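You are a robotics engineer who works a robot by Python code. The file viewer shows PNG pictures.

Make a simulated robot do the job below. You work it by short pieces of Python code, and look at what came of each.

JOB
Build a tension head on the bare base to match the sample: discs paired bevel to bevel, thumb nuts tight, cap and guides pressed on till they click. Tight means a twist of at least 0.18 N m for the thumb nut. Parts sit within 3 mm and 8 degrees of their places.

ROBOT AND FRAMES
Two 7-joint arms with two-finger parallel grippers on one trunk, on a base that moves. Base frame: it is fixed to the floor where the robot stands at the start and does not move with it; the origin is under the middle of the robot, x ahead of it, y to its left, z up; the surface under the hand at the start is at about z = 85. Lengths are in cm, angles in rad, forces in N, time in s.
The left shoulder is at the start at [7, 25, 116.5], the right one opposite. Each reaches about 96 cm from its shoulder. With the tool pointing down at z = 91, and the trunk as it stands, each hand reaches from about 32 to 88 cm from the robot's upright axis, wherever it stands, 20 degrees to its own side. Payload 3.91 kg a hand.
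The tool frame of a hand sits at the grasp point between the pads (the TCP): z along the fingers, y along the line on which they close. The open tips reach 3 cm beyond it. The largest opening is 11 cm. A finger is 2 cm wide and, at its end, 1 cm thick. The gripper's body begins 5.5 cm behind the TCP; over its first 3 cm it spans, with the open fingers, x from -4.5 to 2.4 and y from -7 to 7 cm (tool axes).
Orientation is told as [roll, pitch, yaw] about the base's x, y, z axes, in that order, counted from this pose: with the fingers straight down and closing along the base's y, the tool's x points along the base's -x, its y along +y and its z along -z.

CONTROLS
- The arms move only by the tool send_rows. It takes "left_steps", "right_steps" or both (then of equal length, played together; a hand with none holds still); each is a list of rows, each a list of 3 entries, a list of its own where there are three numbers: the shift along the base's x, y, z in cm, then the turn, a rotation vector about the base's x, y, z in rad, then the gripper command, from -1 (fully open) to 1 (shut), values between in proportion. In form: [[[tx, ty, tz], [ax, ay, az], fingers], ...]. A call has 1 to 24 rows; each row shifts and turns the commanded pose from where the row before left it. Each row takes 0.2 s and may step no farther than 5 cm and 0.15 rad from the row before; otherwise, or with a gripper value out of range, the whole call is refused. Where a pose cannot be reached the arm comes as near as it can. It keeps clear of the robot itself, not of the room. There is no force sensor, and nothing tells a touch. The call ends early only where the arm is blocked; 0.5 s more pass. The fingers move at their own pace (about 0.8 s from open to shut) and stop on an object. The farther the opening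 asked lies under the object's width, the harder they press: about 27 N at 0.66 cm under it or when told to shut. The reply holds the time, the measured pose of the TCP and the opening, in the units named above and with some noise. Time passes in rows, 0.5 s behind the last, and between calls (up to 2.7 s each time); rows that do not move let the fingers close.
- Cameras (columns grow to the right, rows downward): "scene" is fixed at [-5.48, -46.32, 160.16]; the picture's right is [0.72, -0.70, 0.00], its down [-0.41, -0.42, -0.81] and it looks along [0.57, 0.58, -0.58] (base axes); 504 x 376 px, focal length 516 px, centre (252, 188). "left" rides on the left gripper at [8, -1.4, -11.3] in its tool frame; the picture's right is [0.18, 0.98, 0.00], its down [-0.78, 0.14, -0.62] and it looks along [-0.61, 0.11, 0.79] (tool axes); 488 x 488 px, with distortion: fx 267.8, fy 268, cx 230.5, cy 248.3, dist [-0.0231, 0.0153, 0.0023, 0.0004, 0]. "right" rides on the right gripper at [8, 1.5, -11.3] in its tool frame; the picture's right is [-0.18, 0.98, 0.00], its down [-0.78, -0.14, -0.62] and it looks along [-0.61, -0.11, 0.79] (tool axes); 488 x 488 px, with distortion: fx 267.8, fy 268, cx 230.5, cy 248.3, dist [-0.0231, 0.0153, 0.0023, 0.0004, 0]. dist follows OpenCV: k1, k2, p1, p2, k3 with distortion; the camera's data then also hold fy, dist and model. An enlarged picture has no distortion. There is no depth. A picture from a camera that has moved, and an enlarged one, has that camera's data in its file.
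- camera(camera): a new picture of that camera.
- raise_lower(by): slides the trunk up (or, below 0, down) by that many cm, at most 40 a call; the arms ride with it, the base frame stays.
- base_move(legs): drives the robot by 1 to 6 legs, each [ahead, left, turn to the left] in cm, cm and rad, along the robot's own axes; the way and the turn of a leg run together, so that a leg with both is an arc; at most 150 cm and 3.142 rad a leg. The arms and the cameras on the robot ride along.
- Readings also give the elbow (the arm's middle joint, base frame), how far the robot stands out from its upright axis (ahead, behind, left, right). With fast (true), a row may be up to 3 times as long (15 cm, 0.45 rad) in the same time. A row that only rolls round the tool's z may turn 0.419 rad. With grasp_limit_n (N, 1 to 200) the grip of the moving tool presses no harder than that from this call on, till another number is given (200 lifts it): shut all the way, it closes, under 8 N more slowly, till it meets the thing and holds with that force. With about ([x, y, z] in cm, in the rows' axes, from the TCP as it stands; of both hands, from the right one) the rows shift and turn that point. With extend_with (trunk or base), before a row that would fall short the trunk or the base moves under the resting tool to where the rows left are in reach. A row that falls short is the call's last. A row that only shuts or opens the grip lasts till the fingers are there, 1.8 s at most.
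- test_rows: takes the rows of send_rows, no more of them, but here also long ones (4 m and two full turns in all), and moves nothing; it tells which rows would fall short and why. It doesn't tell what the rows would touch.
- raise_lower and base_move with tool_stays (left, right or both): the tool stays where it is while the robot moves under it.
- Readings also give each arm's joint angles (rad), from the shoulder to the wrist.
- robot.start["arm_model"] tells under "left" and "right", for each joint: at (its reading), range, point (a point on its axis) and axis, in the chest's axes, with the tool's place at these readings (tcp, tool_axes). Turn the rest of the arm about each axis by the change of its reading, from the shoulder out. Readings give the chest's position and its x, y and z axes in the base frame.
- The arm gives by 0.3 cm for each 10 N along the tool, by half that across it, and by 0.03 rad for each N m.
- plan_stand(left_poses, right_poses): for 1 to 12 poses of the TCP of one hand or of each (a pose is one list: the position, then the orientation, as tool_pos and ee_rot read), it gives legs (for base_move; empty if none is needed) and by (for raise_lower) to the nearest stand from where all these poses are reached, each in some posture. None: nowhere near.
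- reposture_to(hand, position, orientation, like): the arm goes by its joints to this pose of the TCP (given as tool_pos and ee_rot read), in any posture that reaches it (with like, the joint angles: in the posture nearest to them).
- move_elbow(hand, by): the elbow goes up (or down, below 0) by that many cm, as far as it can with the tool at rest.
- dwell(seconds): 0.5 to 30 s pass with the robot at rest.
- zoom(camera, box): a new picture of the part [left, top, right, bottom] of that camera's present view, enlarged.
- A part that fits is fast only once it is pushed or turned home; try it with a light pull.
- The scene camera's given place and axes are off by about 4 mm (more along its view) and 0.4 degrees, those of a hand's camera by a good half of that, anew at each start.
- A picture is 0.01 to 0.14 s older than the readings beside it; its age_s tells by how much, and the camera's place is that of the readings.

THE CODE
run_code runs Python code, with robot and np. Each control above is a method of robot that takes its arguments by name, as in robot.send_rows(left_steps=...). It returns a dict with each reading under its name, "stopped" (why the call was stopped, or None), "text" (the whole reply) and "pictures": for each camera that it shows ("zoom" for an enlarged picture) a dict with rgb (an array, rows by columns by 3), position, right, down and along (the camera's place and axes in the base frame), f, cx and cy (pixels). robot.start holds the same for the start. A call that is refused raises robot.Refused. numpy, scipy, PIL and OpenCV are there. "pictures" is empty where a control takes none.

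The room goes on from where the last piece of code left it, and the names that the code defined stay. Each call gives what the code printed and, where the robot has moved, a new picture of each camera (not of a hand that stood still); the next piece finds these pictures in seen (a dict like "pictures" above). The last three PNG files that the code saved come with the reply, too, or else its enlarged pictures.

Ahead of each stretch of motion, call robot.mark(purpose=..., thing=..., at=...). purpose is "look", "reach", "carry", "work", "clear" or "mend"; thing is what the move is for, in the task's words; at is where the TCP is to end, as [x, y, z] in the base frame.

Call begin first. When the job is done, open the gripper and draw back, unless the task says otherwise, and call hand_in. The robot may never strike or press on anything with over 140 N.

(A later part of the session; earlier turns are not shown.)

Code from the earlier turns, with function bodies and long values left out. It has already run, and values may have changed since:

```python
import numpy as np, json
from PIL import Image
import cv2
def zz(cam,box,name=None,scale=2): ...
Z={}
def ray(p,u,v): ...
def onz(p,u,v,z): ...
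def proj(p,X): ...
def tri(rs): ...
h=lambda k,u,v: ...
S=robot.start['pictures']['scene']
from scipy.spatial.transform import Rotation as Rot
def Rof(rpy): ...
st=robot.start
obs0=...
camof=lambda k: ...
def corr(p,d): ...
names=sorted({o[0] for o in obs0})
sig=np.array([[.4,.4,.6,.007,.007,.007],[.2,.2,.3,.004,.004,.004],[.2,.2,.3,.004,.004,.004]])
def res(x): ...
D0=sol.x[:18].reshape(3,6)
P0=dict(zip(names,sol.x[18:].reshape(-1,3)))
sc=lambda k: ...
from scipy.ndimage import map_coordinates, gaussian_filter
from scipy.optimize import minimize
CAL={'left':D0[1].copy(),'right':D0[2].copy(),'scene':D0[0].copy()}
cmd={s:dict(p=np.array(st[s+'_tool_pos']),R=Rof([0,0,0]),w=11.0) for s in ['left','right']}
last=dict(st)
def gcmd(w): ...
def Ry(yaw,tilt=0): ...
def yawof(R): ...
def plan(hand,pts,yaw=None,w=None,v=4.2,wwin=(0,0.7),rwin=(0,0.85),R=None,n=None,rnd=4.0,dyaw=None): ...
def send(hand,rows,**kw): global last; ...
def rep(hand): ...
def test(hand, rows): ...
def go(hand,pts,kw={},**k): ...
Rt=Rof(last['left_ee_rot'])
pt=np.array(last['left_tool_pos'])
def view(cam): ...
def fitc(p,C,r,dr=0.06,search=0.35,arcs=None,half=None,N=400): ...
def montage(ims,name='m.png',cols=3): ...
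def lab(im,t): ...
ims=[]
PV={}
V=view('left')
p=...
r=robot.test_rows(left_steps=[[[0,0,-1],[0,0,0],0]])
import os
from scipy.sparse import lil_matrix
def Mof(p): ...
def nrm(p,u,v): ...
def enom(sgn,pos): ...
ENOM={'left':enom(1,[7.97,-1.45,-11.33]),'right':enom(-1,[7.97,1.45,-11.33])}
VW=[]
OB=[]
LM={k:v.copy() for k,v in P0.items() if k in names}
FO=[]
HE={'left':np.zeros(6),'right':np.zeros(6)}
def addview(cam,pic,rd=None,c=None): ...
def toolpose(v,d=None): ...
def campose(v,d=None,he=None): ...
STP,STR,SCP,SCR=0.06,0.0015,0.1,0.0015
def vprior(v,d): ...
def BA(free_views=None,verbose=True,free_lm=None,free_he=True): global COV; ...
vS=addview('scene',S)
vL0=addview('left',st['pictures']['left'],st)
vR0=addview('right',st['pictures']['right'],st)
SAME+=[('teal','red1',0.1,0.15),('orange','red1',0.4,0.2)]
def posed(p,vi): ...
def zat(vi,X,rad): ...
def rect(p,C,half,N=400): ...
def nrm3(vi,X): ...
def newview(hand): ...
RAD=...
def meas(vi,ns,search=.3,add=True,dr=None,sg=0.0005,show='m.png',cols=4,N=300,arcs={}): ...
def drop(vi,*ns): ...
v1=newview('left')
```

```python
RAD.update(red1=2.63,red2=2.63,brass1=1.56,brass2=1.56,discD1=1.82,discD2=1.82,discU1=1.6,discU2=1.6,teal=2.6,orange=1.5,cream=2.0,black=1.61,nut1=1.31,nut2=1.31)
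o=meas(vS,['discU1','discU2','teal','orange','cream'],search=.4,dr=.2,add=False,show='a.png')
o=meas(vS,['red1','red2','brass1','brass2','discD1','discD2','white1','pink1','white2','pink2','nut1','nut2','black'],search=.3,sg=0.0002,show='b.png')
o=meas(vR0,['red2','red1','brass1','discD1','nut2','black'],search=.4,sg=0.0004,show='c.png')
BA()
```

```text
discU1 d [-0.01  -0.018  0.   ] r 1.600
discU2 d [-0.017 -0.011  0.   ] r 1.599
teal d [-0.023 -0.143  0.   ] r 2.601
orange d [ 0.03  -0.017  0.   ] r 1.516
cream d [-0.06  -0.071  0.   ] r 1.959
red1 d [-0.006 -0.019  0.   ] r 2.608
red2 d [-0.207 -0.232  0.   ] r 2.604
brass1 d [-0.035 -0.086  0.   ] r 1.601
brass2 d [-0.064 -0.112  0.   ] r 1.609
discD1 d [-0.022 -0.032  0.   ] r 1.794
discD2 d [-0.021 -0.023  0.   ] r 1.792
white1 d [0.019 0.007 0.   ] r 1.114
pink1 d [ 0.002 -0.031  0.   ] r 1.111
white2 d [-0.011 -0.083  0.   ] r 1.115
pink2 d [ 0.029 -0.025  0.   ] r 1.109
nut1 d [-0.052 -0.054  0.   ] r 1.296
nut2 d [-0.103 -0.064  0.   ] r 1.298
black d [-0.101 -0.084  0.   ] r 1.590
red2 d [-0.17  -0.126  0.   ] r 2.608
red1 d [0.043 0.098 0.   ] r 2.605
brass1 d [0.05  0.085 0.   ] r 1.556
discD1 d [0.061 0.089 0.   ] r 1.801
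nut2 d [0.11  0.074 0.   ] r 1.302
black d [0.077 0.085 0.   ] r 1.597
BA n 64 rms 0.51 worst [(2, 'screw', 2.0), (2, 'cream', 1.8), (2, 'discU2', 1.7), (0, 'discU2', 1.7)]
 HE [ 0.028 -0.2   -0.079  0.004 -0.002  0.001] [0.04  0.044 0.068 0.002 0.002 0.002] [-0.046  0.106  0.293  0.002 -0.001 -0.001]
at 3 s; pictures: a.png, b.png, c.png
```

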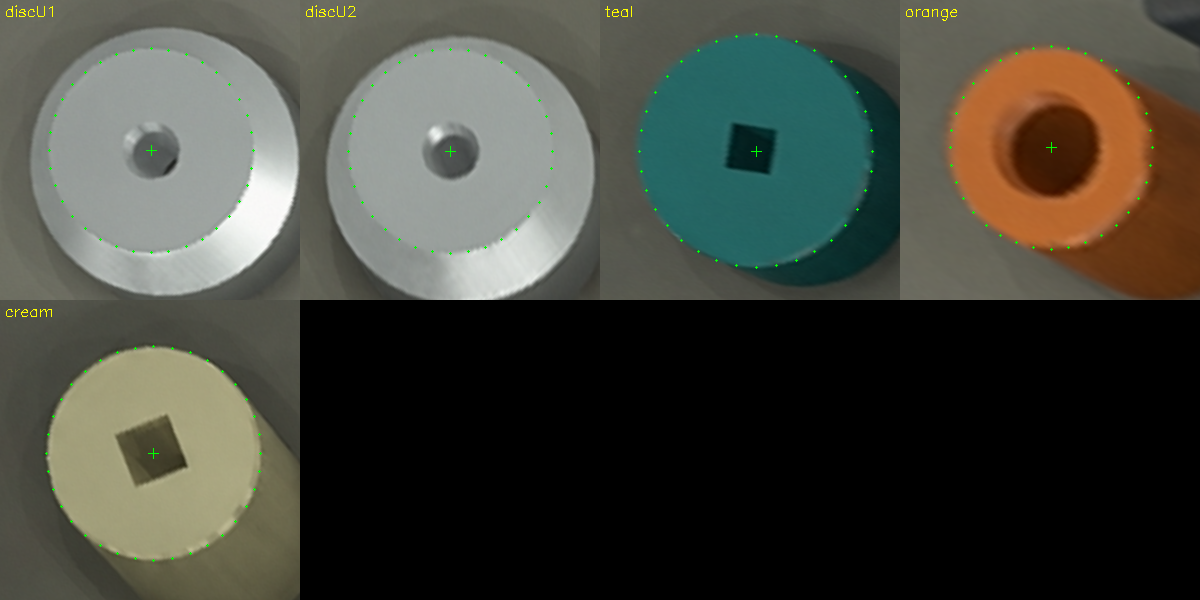

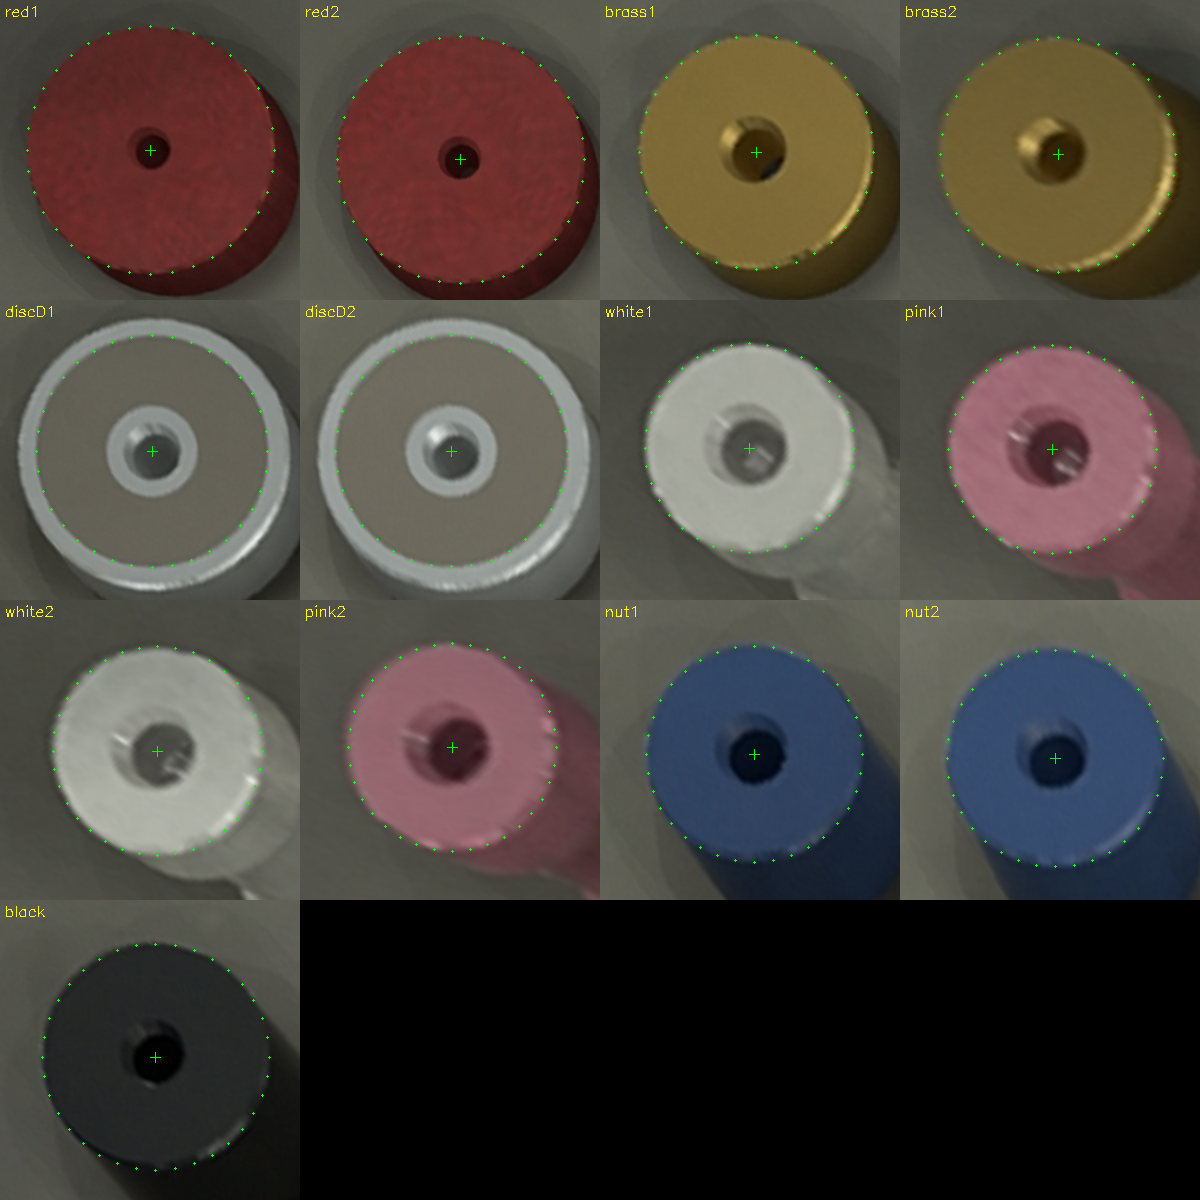

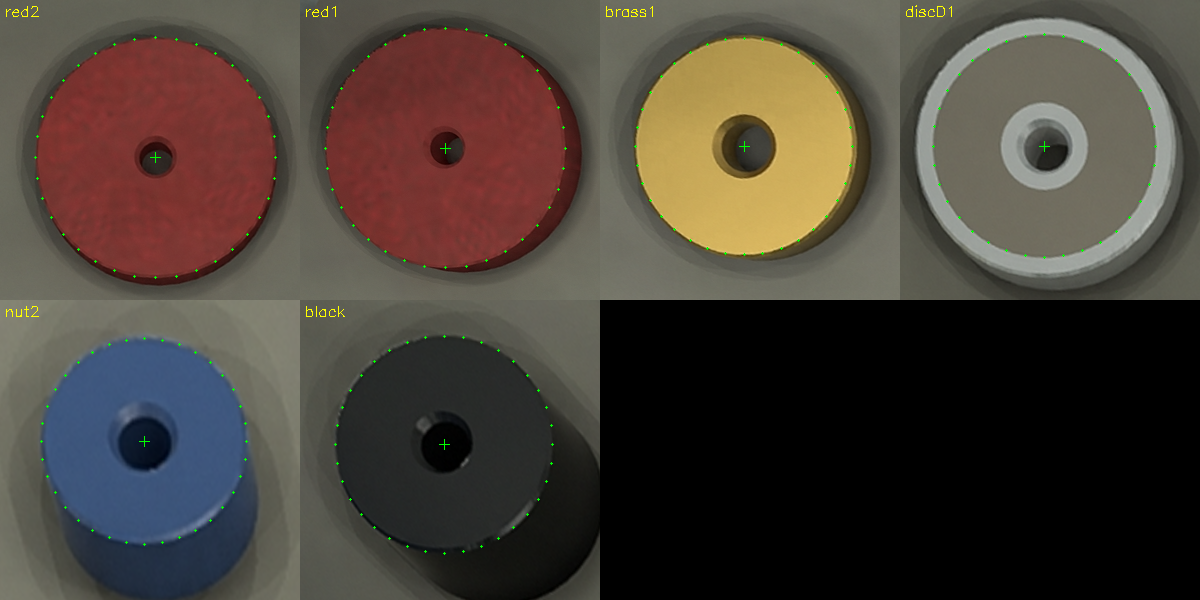

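```python
import inspect
DO=[]
def BA(free_views=None,verbose=True,free_lm=None,free_he=True):
    fv=list(range(len(VW))) if free_views is None else list(free_views)
    used=sorted({o[1] for o in OB}); fl=used if free_lm is None else [n for n in free_lm if n in used]
    ob=[o for o in OB if o[0] in fv or o[1] in fl]; do=[o for o in DO if (o[0] in fv or o[1] in fl) and o[1] in used]
    li={n:i for i,n in enumerate(used)}; vi=np.array([o[0] for o in ob],int); ni=np.array([li[o[1]] for o in ob],int)
    xy=np.array([o[2] for o in ob]).reshape(-1,2); sg=np.array([o[3] for o in ob]).reshape(-1,1)
    L0=np.array([LM[n] for n in used]); fi=[li[n] for n in fl]; nh=12 if free_he else 0
    same=[(a,b,dz,s) for a,b,dz,s in SAME if a in li and b in li and (a in fl or b in fl)]
    vs=sorted(set(vi)|set(fv)); fixedpose={i:campose(VW[i]) for i in vs}
    rob=lambda e:np.sign(e)*np.sqrt(2*4*(np.sqrt(1+e*e/4)-1))
    def unpack(x):
        he={'left':x[:6],'right':x[6:12]} if free_he else HE
        Dv=x[nh:nh+6*len(fv)].reshape(-1,6); L=L0.copy(); L[fi]=x[nh+6*len(fv):].reshape(-1,3); return he,Dv,L
    def f(x):
        he,Dv,L=unpack(x); Pp=np.zeros((len(VW),3)); Mm=np.zeros((len(VW),3,3)); r=[]
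        for i in vs: Pp[i],Mm[i]=fixedpose[i]
        for i,d in zip(fv,Dv): Pp[i],Mm[i]=campose(VW[i],d,he); r.append(vprior(VW[i],d))
        Xc=np.einsum('nij,ni->nj',Mm[vi],L[ni]-Pp[vi]); e=rob(((Xc[:,:2]/Xc[:,2:]-xy)/sg).ravel())
        r=[e]+r+[np.array([(L[li[a],2]-L[li[b],2]-dz)/s for a,b,dz,s in same]),rob(np.array([(Pp[v,2]-L[li[n],2]-dz)/s for v,n,dz,s in do]))]
        if free_he:
            r+=[he['left']/sig[1],he['right']/sig[2]]
            for cam,Xt,q,s in FO:
                ep,eM=ENOM[cam]; e_=he[cam]; Xc=(eM@Rot.from_rotvec(e_[3:]).as_matrix()).T@(Xt-ep-eM@e_[:3]); r.append((Xc[:2]/Xc[2]-q)/s)
        return np.concatenate(r)
    x0=np.r_[(np.r_[HE['left'],HE['right']] if free_he else []),np.ravel([VW[i]['d'] for i in fv]),L0[fi].ravel()]
    m=len(f(x0)); Sp=lil_matrix((m,len(x0)),dtype=int); o0=nh+6*len(fv)
    if nh: Sp[:,:nh]=1
    def dep(a,b,v=None,ns=()):
        if v in fv: j=nh+6*fv.index(v); Sp[a:b,j:j+6]=1
        for n in ns:
            if n in fl: j=o0+3*fl.index(n); Sp[a:b,j:j+3]=1
    for k,o in enumerate(ob): dep(2*k,2*k+2,o[0],[o[1]])
    b=2*len(ob)
    for k,v in enumerate(fv): dep(b+12*k,b+12*k+12,v)
    b+=12*len(fv)
    for k,(a,c,_,_) in enumerate(same): dep(b+k,b+k+1,None,[a,c])
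    b+=len(same); bd=b
    for k,o in enumerate(do): dep(b+k,b+k+1,o[0],[o[1]])
    from scipy.optimize._numdiff import approx_derivative, group_columns
    Sp=Sp.tocsr(); grp=group_columns(Sp); x=x0; lam=1e-6
    for it in range(25):
        r=f(x); J=approx_derivative(f,x,method='2-point',abs_step=1e-6,f0=r,sparsity=(Sp,grp)).toarray(); Hs=J.T@J
        while True:
            dx=-np.linalg.solve(Hs+lam*np.diag(np.diag(Hs))*1e-3+1e-3*np.eye(len(x)),J.T@r)
            if (f(x+dx)**2).sum()<=(r**2).sum()+1e-9 or lam>1e6: break
            lam*=10
        x=x+dx; lam=max(lam/10,1e-8)
        if np.abs(dx).max()<3e-4: break
    he,Dv,L=unpack(x)
    if free_he: HE['left'],HE['right']=he['left'].copy(),he['right'].copy()
    for i,d in zip(fv,Dv): VW[i]['d']=d.copy()
    for n in fl: LM[n]=L[li[n]].copy()
    Cv=np.linalg.inv(Hs+1e-3*np.eye(len(x))); sd=np.sqrt(np.diag(Cv)); COV.update({n:sd[o0+3*i:o0+3*i+3] for i,n in enumerate(fl)})
    r=f(x); e=r[:2*len(ob)].reshape(-1,2); en=np.linalg.norm(e,axis=1); ed=r[bd:bd+len(do)]
    if verbose and len(ob):
        print('BA n',len(ob),'rms',round(float(np.sqrt((e**2).mean())),2),'worst',[(ob[i][0],ob[i][1],round(float(en[i]),1)) for i in np.argsort(-en)[:4]],'depth',[(do[i][0],do[i][1],round(float(ed[i]),1)) for i in np.argsort(-np.abs(ed))[:3]])
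        if free_he: print(' HE',HE['left'],sd[:6],HE['right'])
RAD.update(red1=2.6,red2=2.6,brass1=1.6,brass2=1.6,discD1=1.8,discD2=1.8,teal=2.6,orange=1.5,cream=1.96,black=1.6,nut1=1.3,nut2=1.3,white1=1.105,white2=1.105,pink1=1.105,pink2=1.105)
RSIG=dict(red1=.008,red2=.008,discD1=.004,discD2=.004,discU1=.005,discU2=.005)
def meas(vi,ns,search=.3,add=True,dr=None,sg=0.0005,show='m.png',cols=4,N=300,arcs={},quiet=False):
    ims=[];out={}
    for n in ns:
        rr=RAD[n]; z=zat(vi,LM[n],rr+search+.25)
        if z is None:
            if not quiet: print(n,'not in view')
            continue
        X,r_,im=fitc(z,LM[n],rr,dr=(dr if dr is not None else max(0.02,0.02*rr)),search=search,N=N,arcs=arcs.get(n))
        if not quiet: print(n,'d',X-LM[n],'r %.3f'%r_)
        ims.append(lab(im,n)); out[n]=(X,r_)
        if add:
            drop(vi,n); OB.append((vi,n,nrm3(vi,X),sg))
            if n in RSIG and n not in arcs:
                hh=campose(VW[vi])[0][2]-X[2]; DO.append((vi,n,hh*rr/r_,hh*RSIG[n]/rr))
    if show and ims: montage(ims,show,cols)
    return out
def drop(vi,*ns):
    OB[:]=[o for o in OB if not(o[0]==vi and o[1] in ns)]; DO[:]=[o for o in DO if not(o[0]==vi and o[1] in ns)]
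drop(vR0,'red2','red1','brass1','discD1','nut2','black')
for n,k,u,v in obs0:
    if camof(k)==2 and n in ['red1','brass1','discD1','nut2','black']: OB.append((vR0,n,nrm(Z[k],u/2,v/2),0.0006))
vR1=newview('right')
meas(vR1,['red2','red1','discD1','discU2','nut2','black'],search=.4,sg=0.0004,show=None,quiet=True)
drop(v1,'brass1');drop(vS,'brass1');RAD['brass1']=RAD['brass2']=1.6
meas(v1,['red1','discD1'],show=None,quiet=True)
meas(vS,['red1','red2','discD1','discD2','discU1','discU2','teal','orange','brass1'],sg=0.0002,show=None,quiet=True)
BA()
def fitz(vi,n,r,zs,spread=1.0,C=None):
    C=LM[n] if C is None else C; z=zat(vi,C-[0,0,np.mean(zs)/2],r+1.5); q=posed(z,vi)
    f=np.log(z['rgb'].astype(float)+20); gy=[gaussian_filter(f[...,i],1,order=(1,0)) for i in range(3)]; gx=[gaussian_filter(f[...,i],1,order=(0,1)) for i in range(3)]
    a=np.arctan2(*(q['position']-C)[[1,0]]); th=a+np.linspace(-spread,spread,60); S_=[]
    for dz in zs:
        uv=proj(q,C+np.stack([r*np.cos(th),r*np.sin(th),-dz+0*th],1))-.5; t=np.gradient(uv,axis=0); t/=np.linalg.norm(t,axis=1)[:,None]
        g=sum((map_coordinates(gx[i],uv.T[::-1],order=1)*t[:,1]-map_coordinates(gy[i],uv.T[::-1],order=1)*t[:,0])**2 for i in range(3)); S_.append((g**.25).mean())
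    S_=np.array(S_); pk=[i for i in range(1,len(zs)-1) if S_[i]>S_[i-1] and S_[i]>=S_[i+1]]; pk=sorted(pk,key=lambda i:-S_[i])[:4]
    return [(round(float(zs[i]),2),round(float(S_[i]),2)) for i in pk]
zs=np.arange(-.1,2.6,.01)
for n,r_ in dict(red1=2.6,red2=2.6,brass1=1.6,discU1=2.1,discD1=2.1,teal=2.6,orange=1.5,cream=2.0,black=1.6,nut1=1.3,white1=1.1,pink1=1.1).items():
    print(n,LM[n],COV[n],fitz(vS,n,r_,zs))
```

```text
BA n 68 rms 0.29 worst [(2, 'discU2', 1.1), (1, 'black', 0.9), (0, 'black', 0.8), (0, 'SwhiteR', 0.8)] depth [(0, 'discD2', -1.6), (0, 'red1', 1.0), (0, 'discD1', -0.9)]
 HE [ 0.023 -0.203 -0.079  0.003 -0.002  0.001] [0.04  0.042 0.067 0.002 0.002 0.002] [-0.03   0.062  0.288  0.002 -0.001 -0.001]
red1 [49.581 13.571 85.561] [0.067 0.058 0.087] [(0.69, 0.56), (-0.0, 0.49), (0.96, 0.2), (0.21, 0.14)]
red2 [53.903 -8.858 85.561] [0.086 0.062 0.088] [(0.7, 0.58), (-0.0, 0.47), (0.94, 0.21), (0.23, 0.15)]
brass1 [44.403  2.915 85.552] [0.074 0.068 0.106] [(0.01, 0.6), (0.69, 0.53), (0.92, 0.22), (0.45, 0.21)]
discU1 [37.063  4.978 85.69 ] [0.072 0.081 0.084] [(0.33, 0.65), (0.92, 0.2), (0.86, 0.2), (1.06, 0.2)]
discD1 [58.732  0.577 85.689] [0.078 0.06  0.083] [(0.05, 0.6), (0.59, 0.54), (0.8, 0.28), (-0.08, 0.27)]
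teal [46.686 70.056 85.661] [0.163 0.288 0.174] [(-0.01, 0.57), (0.66, 0.52), (0.97, 0.24), (0.21, 0.15)]
orange [56.706 75.068 85.961] [0.22  0.375 0.218] [(0.02, 0.59), (1.01, 0.35), (0.95, 0.33), (0.68, 0.27)]
cream [56.089  7.02  86.611] [0.077 0.062 0.091] [(0.03, 0.48), (1.7, 0.35), (1.87, 0.2), (1.45, 0.18)]
black [65.438 12.502 86.36 ] [0.08  0.061 0.085] [(1.49, 0.77), (0.01, 0.5), (1.77, 0.21), (1.35, 0.2)]
nut1 [65.651  1.791 86.127] [0.085 0.063 0.085] [(-0.01, 0.49), (0.89, 0.39), (1.22, 0.25), (1.83, 0.21)]
white1 [47.223 20.801 86.963] [0.067 0.062 0.101] [(1.72, 0.56), (-0.0, 0.49), (1.57, 0.39), (2.09, 0.28)]
pink1 [45.863 29.868 86.963] [0.071 0.078 0.101] [(1.72, 0.53), (-0.0, 0.46), (1.58, 0.4), (2.12, 0.3)]
at 3 s; pictures: 138_zoom.png, 139_zoom.png, 140_zoom.png
```

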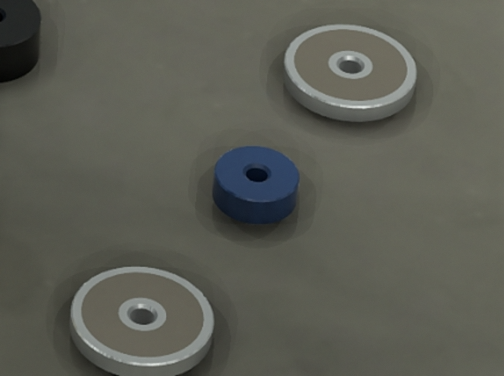

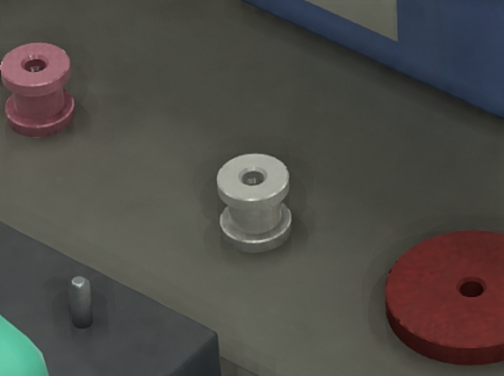

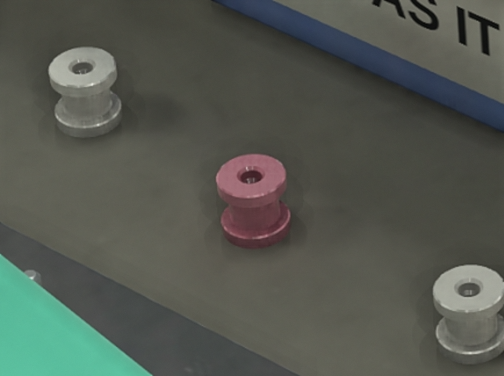

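```python
TZ=84.81
print(toolpose(VW[v1])[0]-cmd['left']['p'], VW[v1]['d'])
r=go('left',[[49.60,13.57,88.05]],w=6.4,v=3.0)
v2=newview('left')
o=meas(v2,['red1','white1','pink1','screw','cream'],search=.35,show='m.png')
```

```text
[-0.108 -0.047  0.063] [ 0.032 -0.057  0.003 -0.    -0.     0.   ]
left t 5.1 pos [49.51 13.6  88.73] err [-0.09  0.03  0.68] rot [-0.016, 0.0, 0.181] rerr [-0.016 -0.003 -0.002] w 6.37 q [ 1.53  0.69 -1.76  2.02 -1.7   1.37 -1.61]
red1 d [-0.284  0.334  0.   ] r 2.642
white1 d [ 0.101 -0.034  0.   ] r 1.098
pink1 not in view
screw d [ 0.124 -0.044  0.   ] r 0.495
cream d [-0.022  0.025  0.   ] r 1.927
at 5 s; pictures: scene, left, m.png
```

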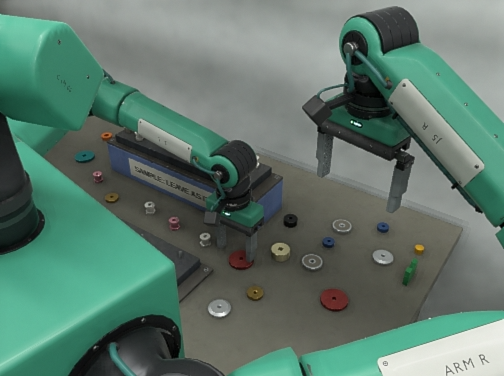

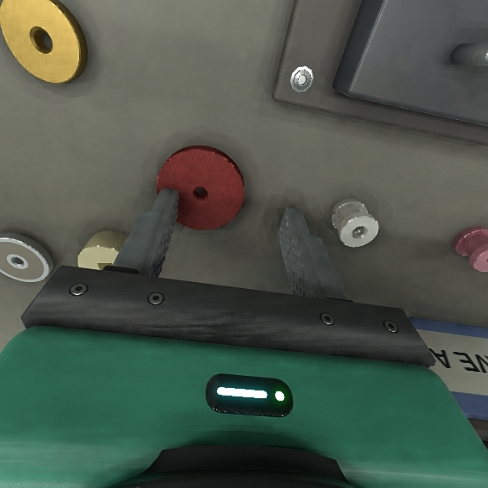

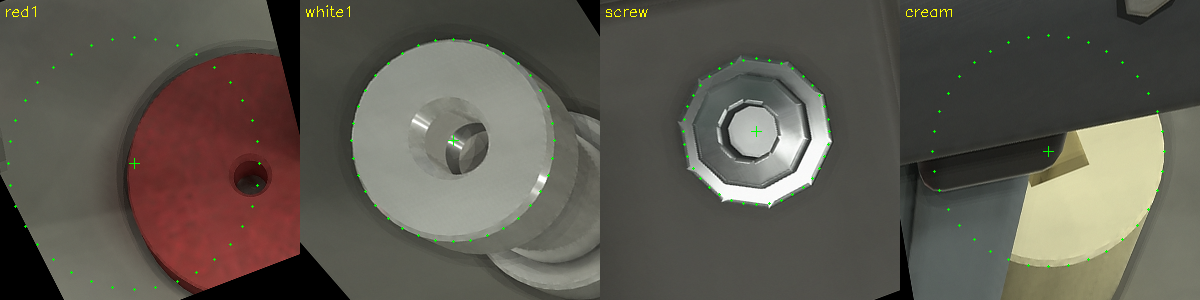

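```python
drop(v2,'red1','cream')
print(last['text'])
print(plan.__defaults__)
zz('scene',[90,90,330,300],'a.png')
zz('scene',[200,215,290,285],'b.png')
zz('left',[130,120,330,320],'c.png')
```

```text
clock: 5.1
left_tool_pos: [49.51, 13.6, 88.73]
left_ee_rot: [-0.016, 0.0, 0.181]
left_width: 6.37
left_joint angles: [1.532, 0.689, -1.761, 2.025, -1.695, 1.374, -1.611]
left_elbow: [39.25, 48.91, 114.71]
right_tool_pos: [48.18, -13.59, 119.13]
right_ee_rot: [0.001, 0.0, 0.0]
right_width: 10.98
right_joint angles: [1.714, 0.599, -1.129, 1.911, -1.262, 2.012, -1.733]
right_elbow: [40.81, -45.89, 122.06]
left joints allow a turn about the tool's z of: [1.396, -4.712]
trunk travel left (down, up): [-60.0, 34.0]
robot x, y, heading: [0.32, 0.57, 0.001]
stands out: [54.1, 29.0, 56.4, 54.0]
chest position: [0.37, 0.03, 116.25]
chest axes: [[1.0, 0.0001, -0.003], [-0.0001, 1.0, -0.0002], [0.003, 0.0002, 1.0]]
(None, None, 4.2, (0, 0.7), (0, 0.85), None, None, 4.0, None)
at 5 s; pictures: a.png, b.png, c.png
```

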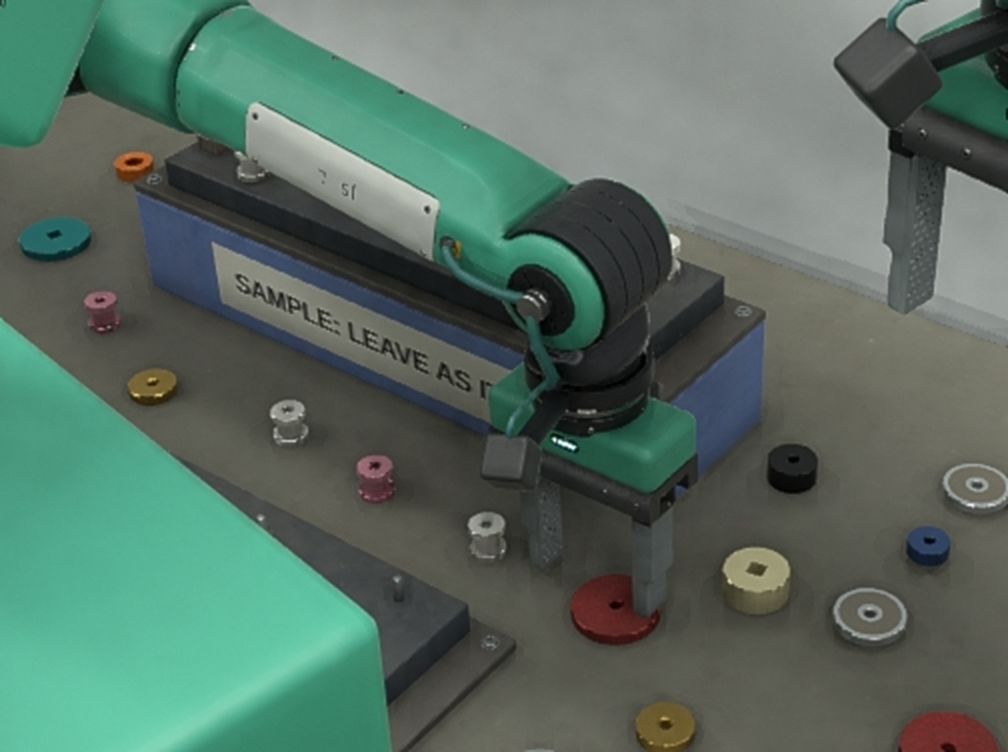

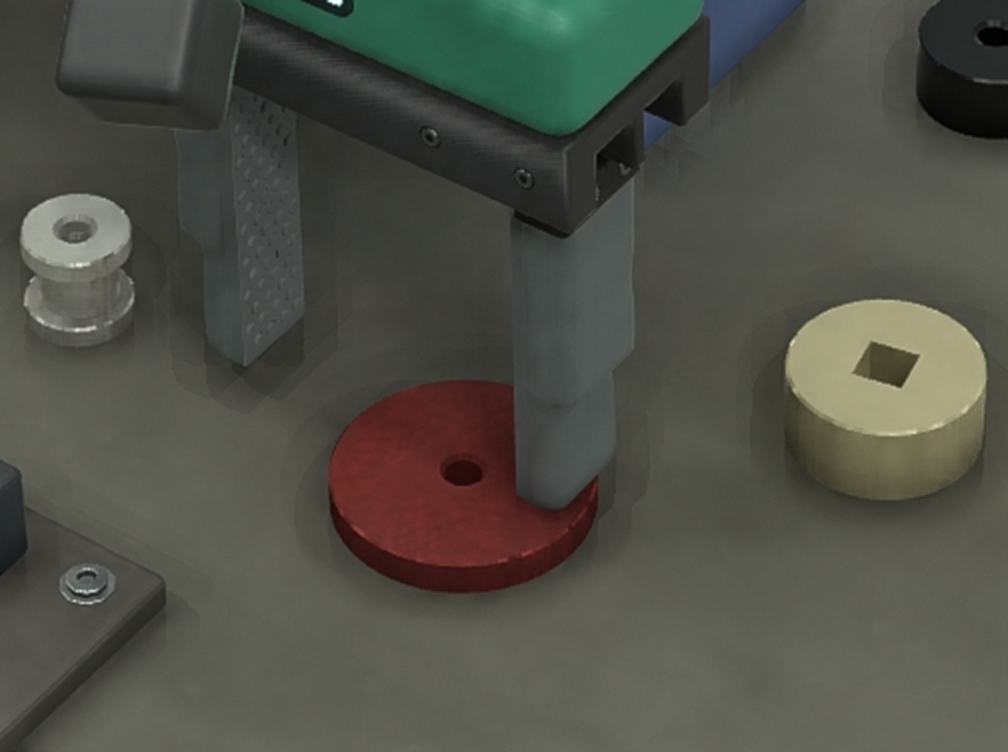

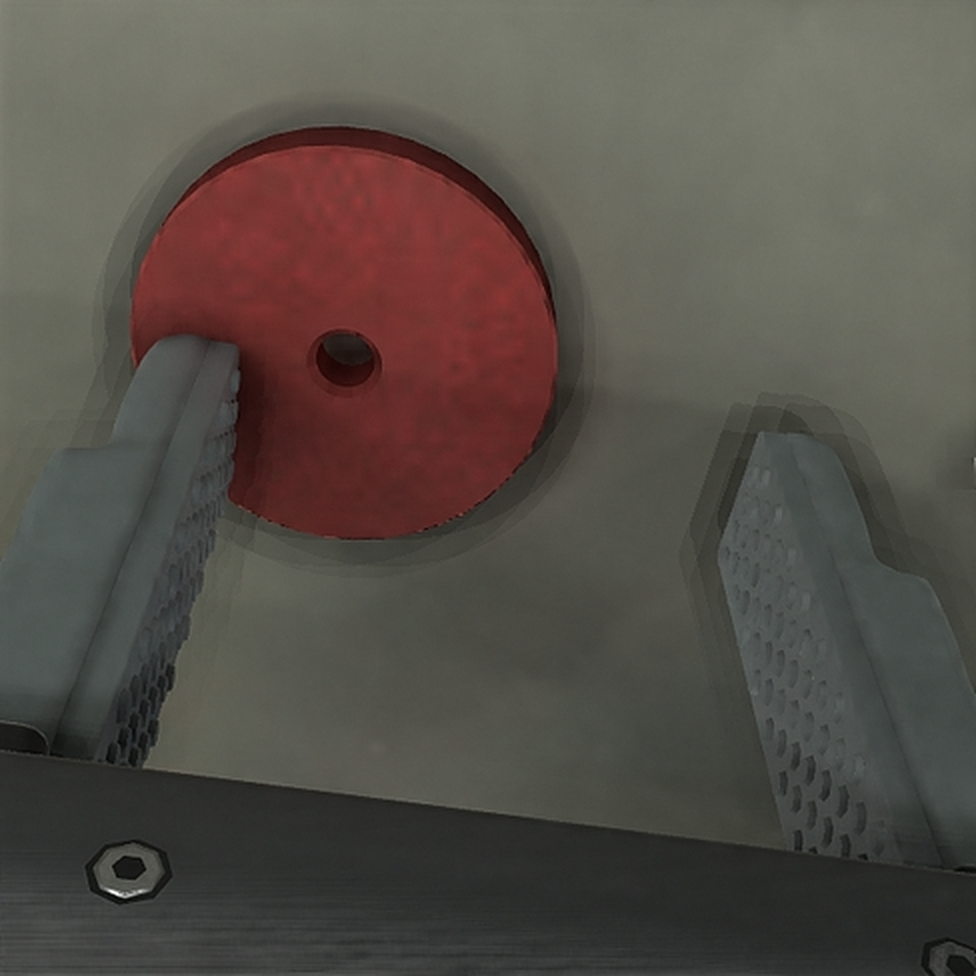

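```python
AM=robot.start['arm_model']
def fk(hand,q,rd=None):
    m=AM[hand]; R=np.eye(3); t=np.zeros(3)
    for a,p,q0,qq in zip(m['axis'],m['point'],m['at'],q):
        a=np.array(a)/np.linalg.norm(a); Rj=Rot.from_rotvec(a*(qq-q0)).as_matrix(); p=np.array(p)
        t=t+R@(p-Rj@p); R=R@Rj
    return R@np.array(m['tcp'])+t, R@np.array(m['tool_axes']).T
qa=np.array([1.698,0.698,-1.642,2.04,-1.478,1.534,-1.621]); qb=np.array(last['left_joint angles'])
tip=lambda q:(lambda p,R:p+3*R[:,2])(*fk('left',q))
print(tip(qa),tip(qb))
for j in range(7):
    q=qb.copy(); q[j]=qa[j]; print(j+1,round(qb[j]-qa[j],3),tip(q)-tip(qb))
for f in [.25,.5,.75]: print(tip(qa+f*(qb-qa)))
c=dict(cmd['left']); cmd['left']=dict(p=np.array([49.64,13.67,100]),R=c['R'],w=7.0)
for r_ in plan('left',[[49.60,13.57,88.05]],w=6.4,v=3.0): print(np.round(r_[0],3),np.round(r_[1],3),round(r_[2],3))
cmd['left']=c
BA()
LM['red1b']=LM['red1']+[-.6,-2.1,0]; RAD['red1b']=2.6
o=meas(v2,['red1b'],search=.3,add=False); o2=meas(vS,['red1b','white1','cream','brass1'],search=.3,add=False,show='a.png')
```

```text
[ 48.788  13.554 -18.931] [ 48.756  13.457 -30.215]
1 -0.166 [ 4.423 -0.004  7.395]
2 -0.009 [ 0.102  0.39  -0.003]
3 -0.119 [ 2.166 -2.443  4.448]
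4 -0.015 [-0.584 -0.211  0.06 ]
5 -0.217 [-4.515 -1.106  0.473]
6 -0.16 [-0.769  3.424  0.218]
7 0.01 [ 0. -0.  0.]
[ 49.057  13.491 -21.745]
[ 49.144  13.458 -24.571]
[ 49.045  13.448 -27.399]
[-0.002 -0.004 -0.52 ] [0. 0. 0.] -0.266
[-0.005 -0.013 -1.559] [0. 0. 0.] -0.246
[-0.009 -0.022 -2.598] [0. 0. 0.] -0.212
[-0.009 -0.022 -2.598] [0. 0. 0.] -0.178
[-0.009 -0.022 -2.598] [0. 0. 0.] -0.164
[-0.005 -0.013 -1.559] [0. 0. 0.] -0.164
[-0.002 -0.004 -0.52 ] [0. 0. 0.] -0.164
BA n 70 rms 0.29 worst [(2, 'discU2', 1.1), (1, 'black', 0.9), (0, 'black', 0.8), (0, 'SwhiteR', 0.8)] depth [(0, 'discD2', -1.6), (0, 'red1', 1.0), (0, 'discD1', -1.0)]
 HE [ 0.027 -0.211 -0.081  0.003 -0.002  0.001] [0.039 0.039 0.067 0.002 0.002 0.002] [-0.053  0.073  0.306  0.001 -0.    -0.002]
red1b d [-0.065  0.015  0.   ] r 2.594
red1b d [-0.053 -0.018  0.   ] r 2.606
white1 d [0.01  0.001 0.   ] r 1.112
cream d [-0.062 -0.049  0.   ] r 1.959
brass1 d [ 0.007 -0.006  0.   ] r 1.606
at 5 s; pictures: m.png, a.png
```

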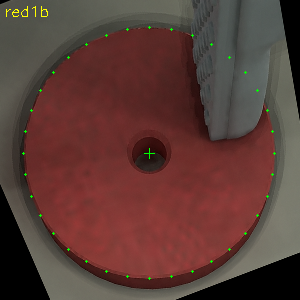

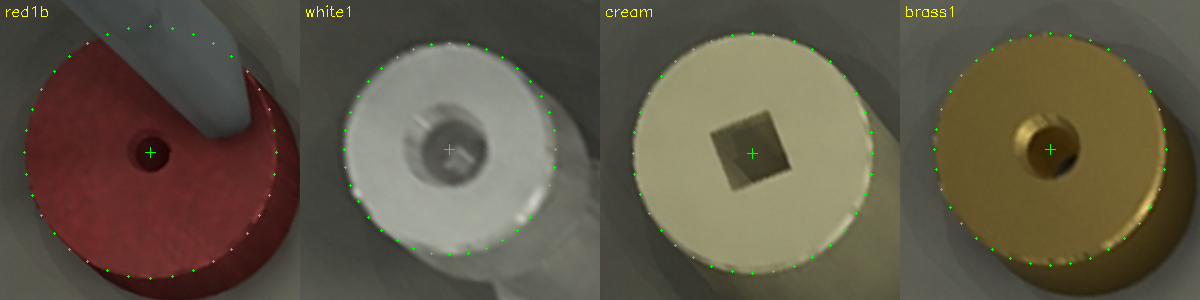

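```python
LM['red1b']=o['red1b'][0]*0.5+o2['red1b'][0]*0.5
robot.mark(purpose='mend',thing='red felt washer',at=[48.92,11.48,88.0])
r=go('left',[[49.6,13.57,89.8],[48.98,11.48,89.6]],v=1.2,rnd=0.7)
v3=newview('left')
RAD['cream']=1.96
o=meas(v3,['red1b','white1','screw','brass1'],search=.35,show='m.png')
SAME.append(('red1b','red1',0,.01));RSIG['red1b']=.008
BA(); print(toolpose(VW[v3])[0],LM['red1b'])
```

```text
left t 6.4 pos [48.59 11.37 89.83] err [-0.39 -0.11  0.23] rot [0.0, 0.002, 0.184] rerr [-0.     0.002  0.001] w 6.4 q [ 1.55  0.63 -1.75  2.03 -1.68  1.41 -1.55]
red1b d [-0.105 -0.067  0.   ] r 2.606
white1 d [-0.13  -0.047  0.   ] r 1.103
screw d [-0.135 -0.116  0.   ] r 0.504
brass1 d [-0.095 -0.111  0.   ] r 1.560
BA n 74 rms 0.31 worst [(0, 'screw', 1.1), (2, 'discU2', 1.0), (1, 'black', 0.8), (6, 'screw', 0.8)] depth [(0, 'discD2', -1.6), (0, 'discD1', -1.0), (0, 'red1', 1.0)]
 HE [ 0.039 -0.189 -0.076  0.004 -0.003  0.001] [0.039 0.039 0.067 0.002 0.002 0.002] [-0.077  0.05   0.284  0.001 -0.001 -0.002]
[48.673 11.42  89.797] [48.923 11.419 85.545]
at 6 s; pictures: scene, left, m.png
```

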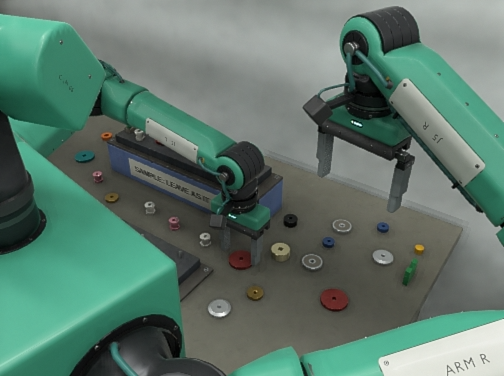

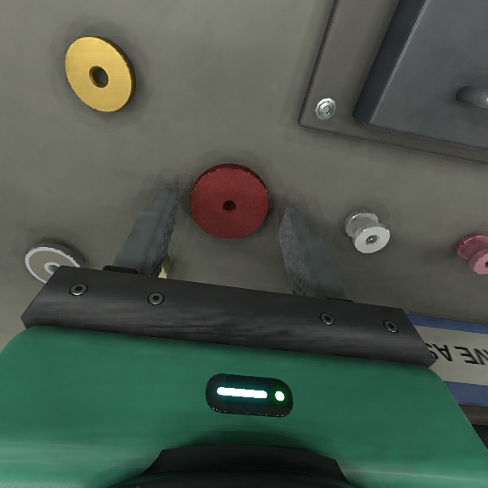

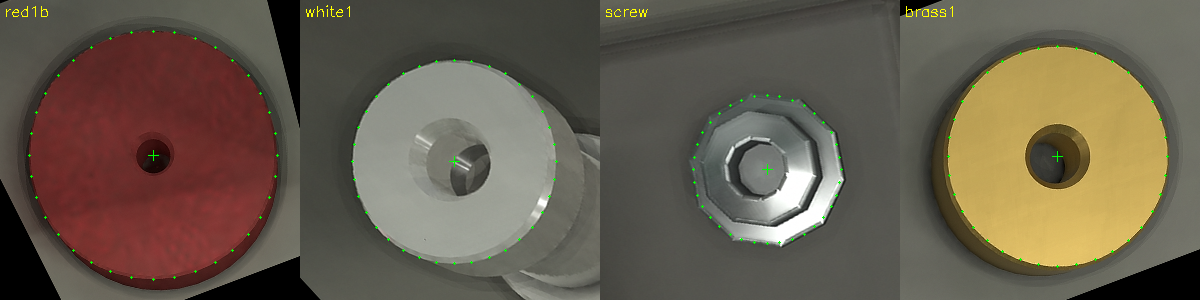

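```python
def sync(hand,vi): 
    old=cmd[hand]['p'].copy(); cmd[hand]['p']=toolpose(VW[vi])[0].copy(); return cmd[hand]['p']-old
print(sync('left',v3))
robot.mark(purpose='reach',thing='red felt washer',at=[48.92,11.42,88.0])
r=go('left',[[48.92,11.42,88.02]],v=0.7)
e=np.array(last['left_tool_pos'])-cmd['left']['p']
if np.abs(e).max()<0.3:
    r=send('left',[[[0,0,0],[0,0,0],gcmd(4.4)]])
v4=newview('left')
o=meas(v4,['white1','screw','brass1'],search=.35,show='m.png')
BA(); print(toolpose(VW[v4])[0])
o=meas(v4,['red1b'],search=.35,show='a.png',add=False); print(o)
zz('scene',[200,215,290,285],'b.png');
```

```text
[-0.307 -0.06   0.197]
left t 7.5 pos [48.97 11.3  88.  ] err [ 0.05 -0.12 -0.02] rot [-0.001, 0.002, 0.183] rerr [-0.001  0.002  0.   ] w 6.4 q [ 1.52  0.62 -1.76  2.01 -1.71  1.39 -1.56]
left t 8.1 pos [49.   11.32 88.  ] err [ 0.08 -0.1  -0.02] rot [-0.001, 0.002, 0.183] rerr [-0.001  0.002  0.   ] w 5.05 q [ 1.52  0.63 -1.76  2.01 -1.71  1.39 -1.56]
white1 d [ 0.021 -0.077  0.   ] r 1.096
screw d [ 0.048 -0.079  0.   ] r 0.504
brass1 d [ 0.057 -0.052  0.   ] r 1.557
BA n 77 rms 0.33 worst [(0, 'screw', 1.4), (2, 'discU2', 1.0), (2, 'screw', 0.9), (1, 'black', 0.8)] depth [(0, 'discD2', -1.6), (0, 'discD1', -1.0), (0, 'red1', 1.0)]
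 HE [ 0.042 -0.19  -0.075  0.004 -0.003  0.   ] [0.038 0.038 0.067 0.002 0.002 0.002] [-0.095  0.047  0.292  0.001 -0.001 -0.002]
[48.956 11.349 88.022]
red1b d [ 0.026 -0.025  0.   ] r 2.605
{'red1b': (array([48.962, 11.375, 85.531]), np.float64(2.605051009225339))}
at 8 s; pictures: scene, left, m.png, a.png, b.png
```

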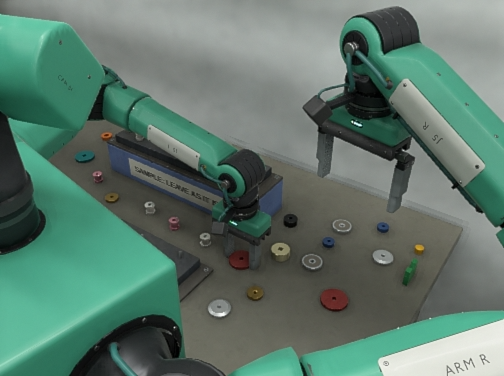

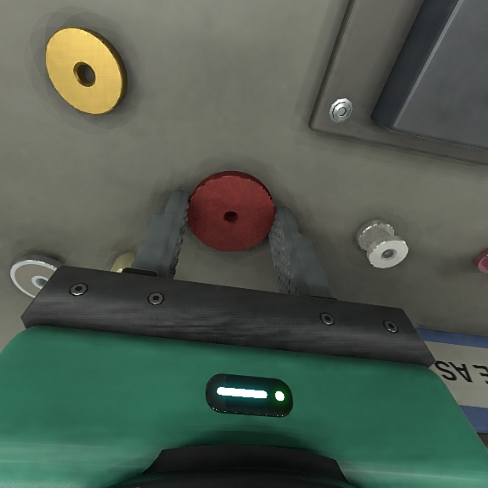

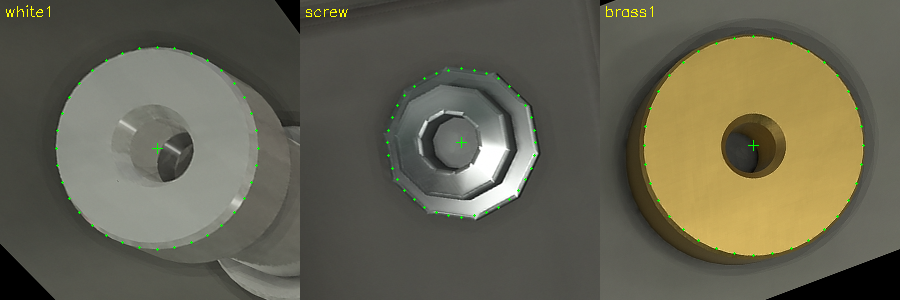

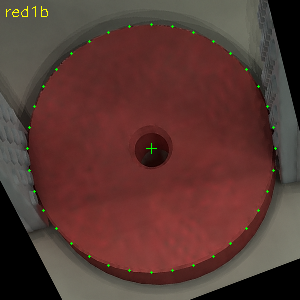

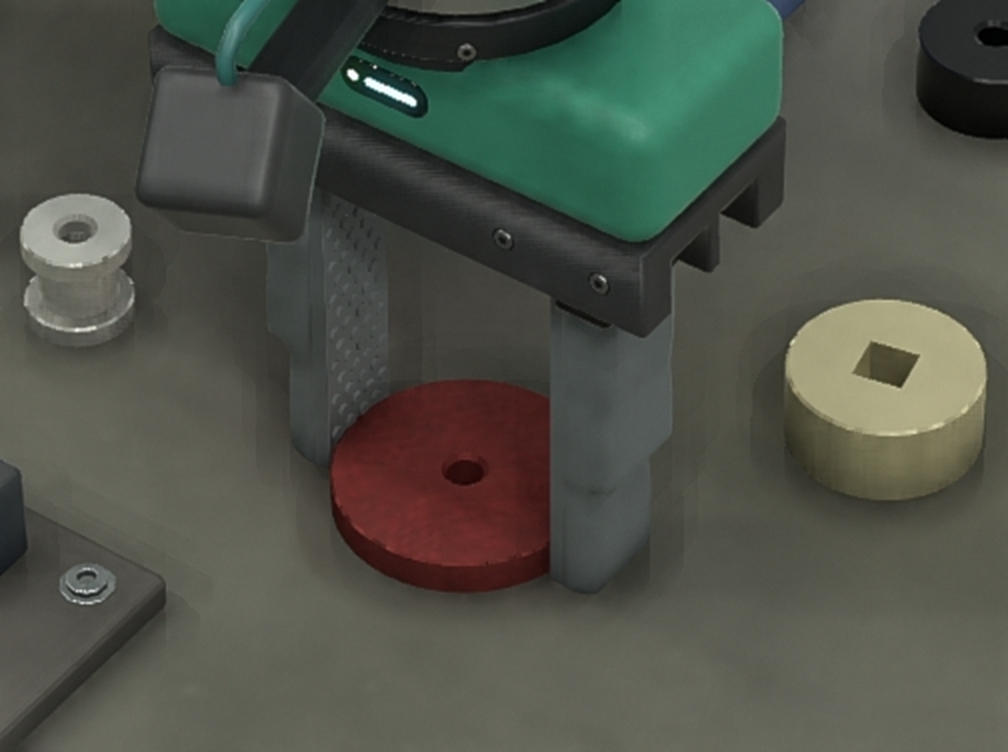

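```python
def intool(vi,X):
    p,R=toolpose(VW[vi]); return R.T@(X-p)
print(intool(v4,o['red1b'][0]))
X,e=tri([ray(posed(Z['s6'],vS),47/2,136/2),ray(posed(VW[v1]['pic'],v1),357,47.5)]);print(X,e)
off=X-LM['SwhiteR']
for n in ['SnutA','SnutB','Scap','SpinkR','SpinkL','SwhiteL']: print(n,LM[n],LM[n]+off)
q=posed(VW[v1]['pic'],v1)
print([onz(q,u,v,85.3) for u,v in [(256,75),(488,122)]],[onz(q,u,v,87.2) for u,v in [(292,68),(488,112),(309,0)]])
pinW=X
rows=plan('left',[[48.5,12,101],[36,24,106],[32,30,106]])
print(len(rows),test('left',rows))
```

```text
[-0.013  0.025  2.491]
[38.967 18.467 89.451] [0.009, 0.009]
SnutA [ 57.234  46.269 101.544] [31.64  41.481 92.953]
SnutB [ 58.778  37.931 101.515] [33.184 33.143 92.923]
Scap [ 60.379  29.6   100.953] [34.786 24.813 92.362]
SpinkR [58.68  22.167 98.042] [33.087 17.379 89.451]
SpinkL [59.172 52.494 98.042] [33.578 47.706 89.45 ]
SwhiteL [53.263 51.375 98.043] [27.669 46.588 89.451]
[array([42.908, 13.278, 85.3  ]), array([38.792, 34.329, 85.3  ])] [array([41.455, 15.446, 87.2  ]), array([38.465, 31.916, 87.2  ]), array([37.696, 14.677, 87.2  ])]
12 left hand would fall short: row 11 (row 11: joint 4 at its end (1 is at the shoulder); short by 1.7 cm and 0.0 rad; the last pose is in reach with the trunk moved by -5.0 cm; with extend_with the robot looks for a place from which the rows are in reach)
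at 8 s; pictures: scene
```

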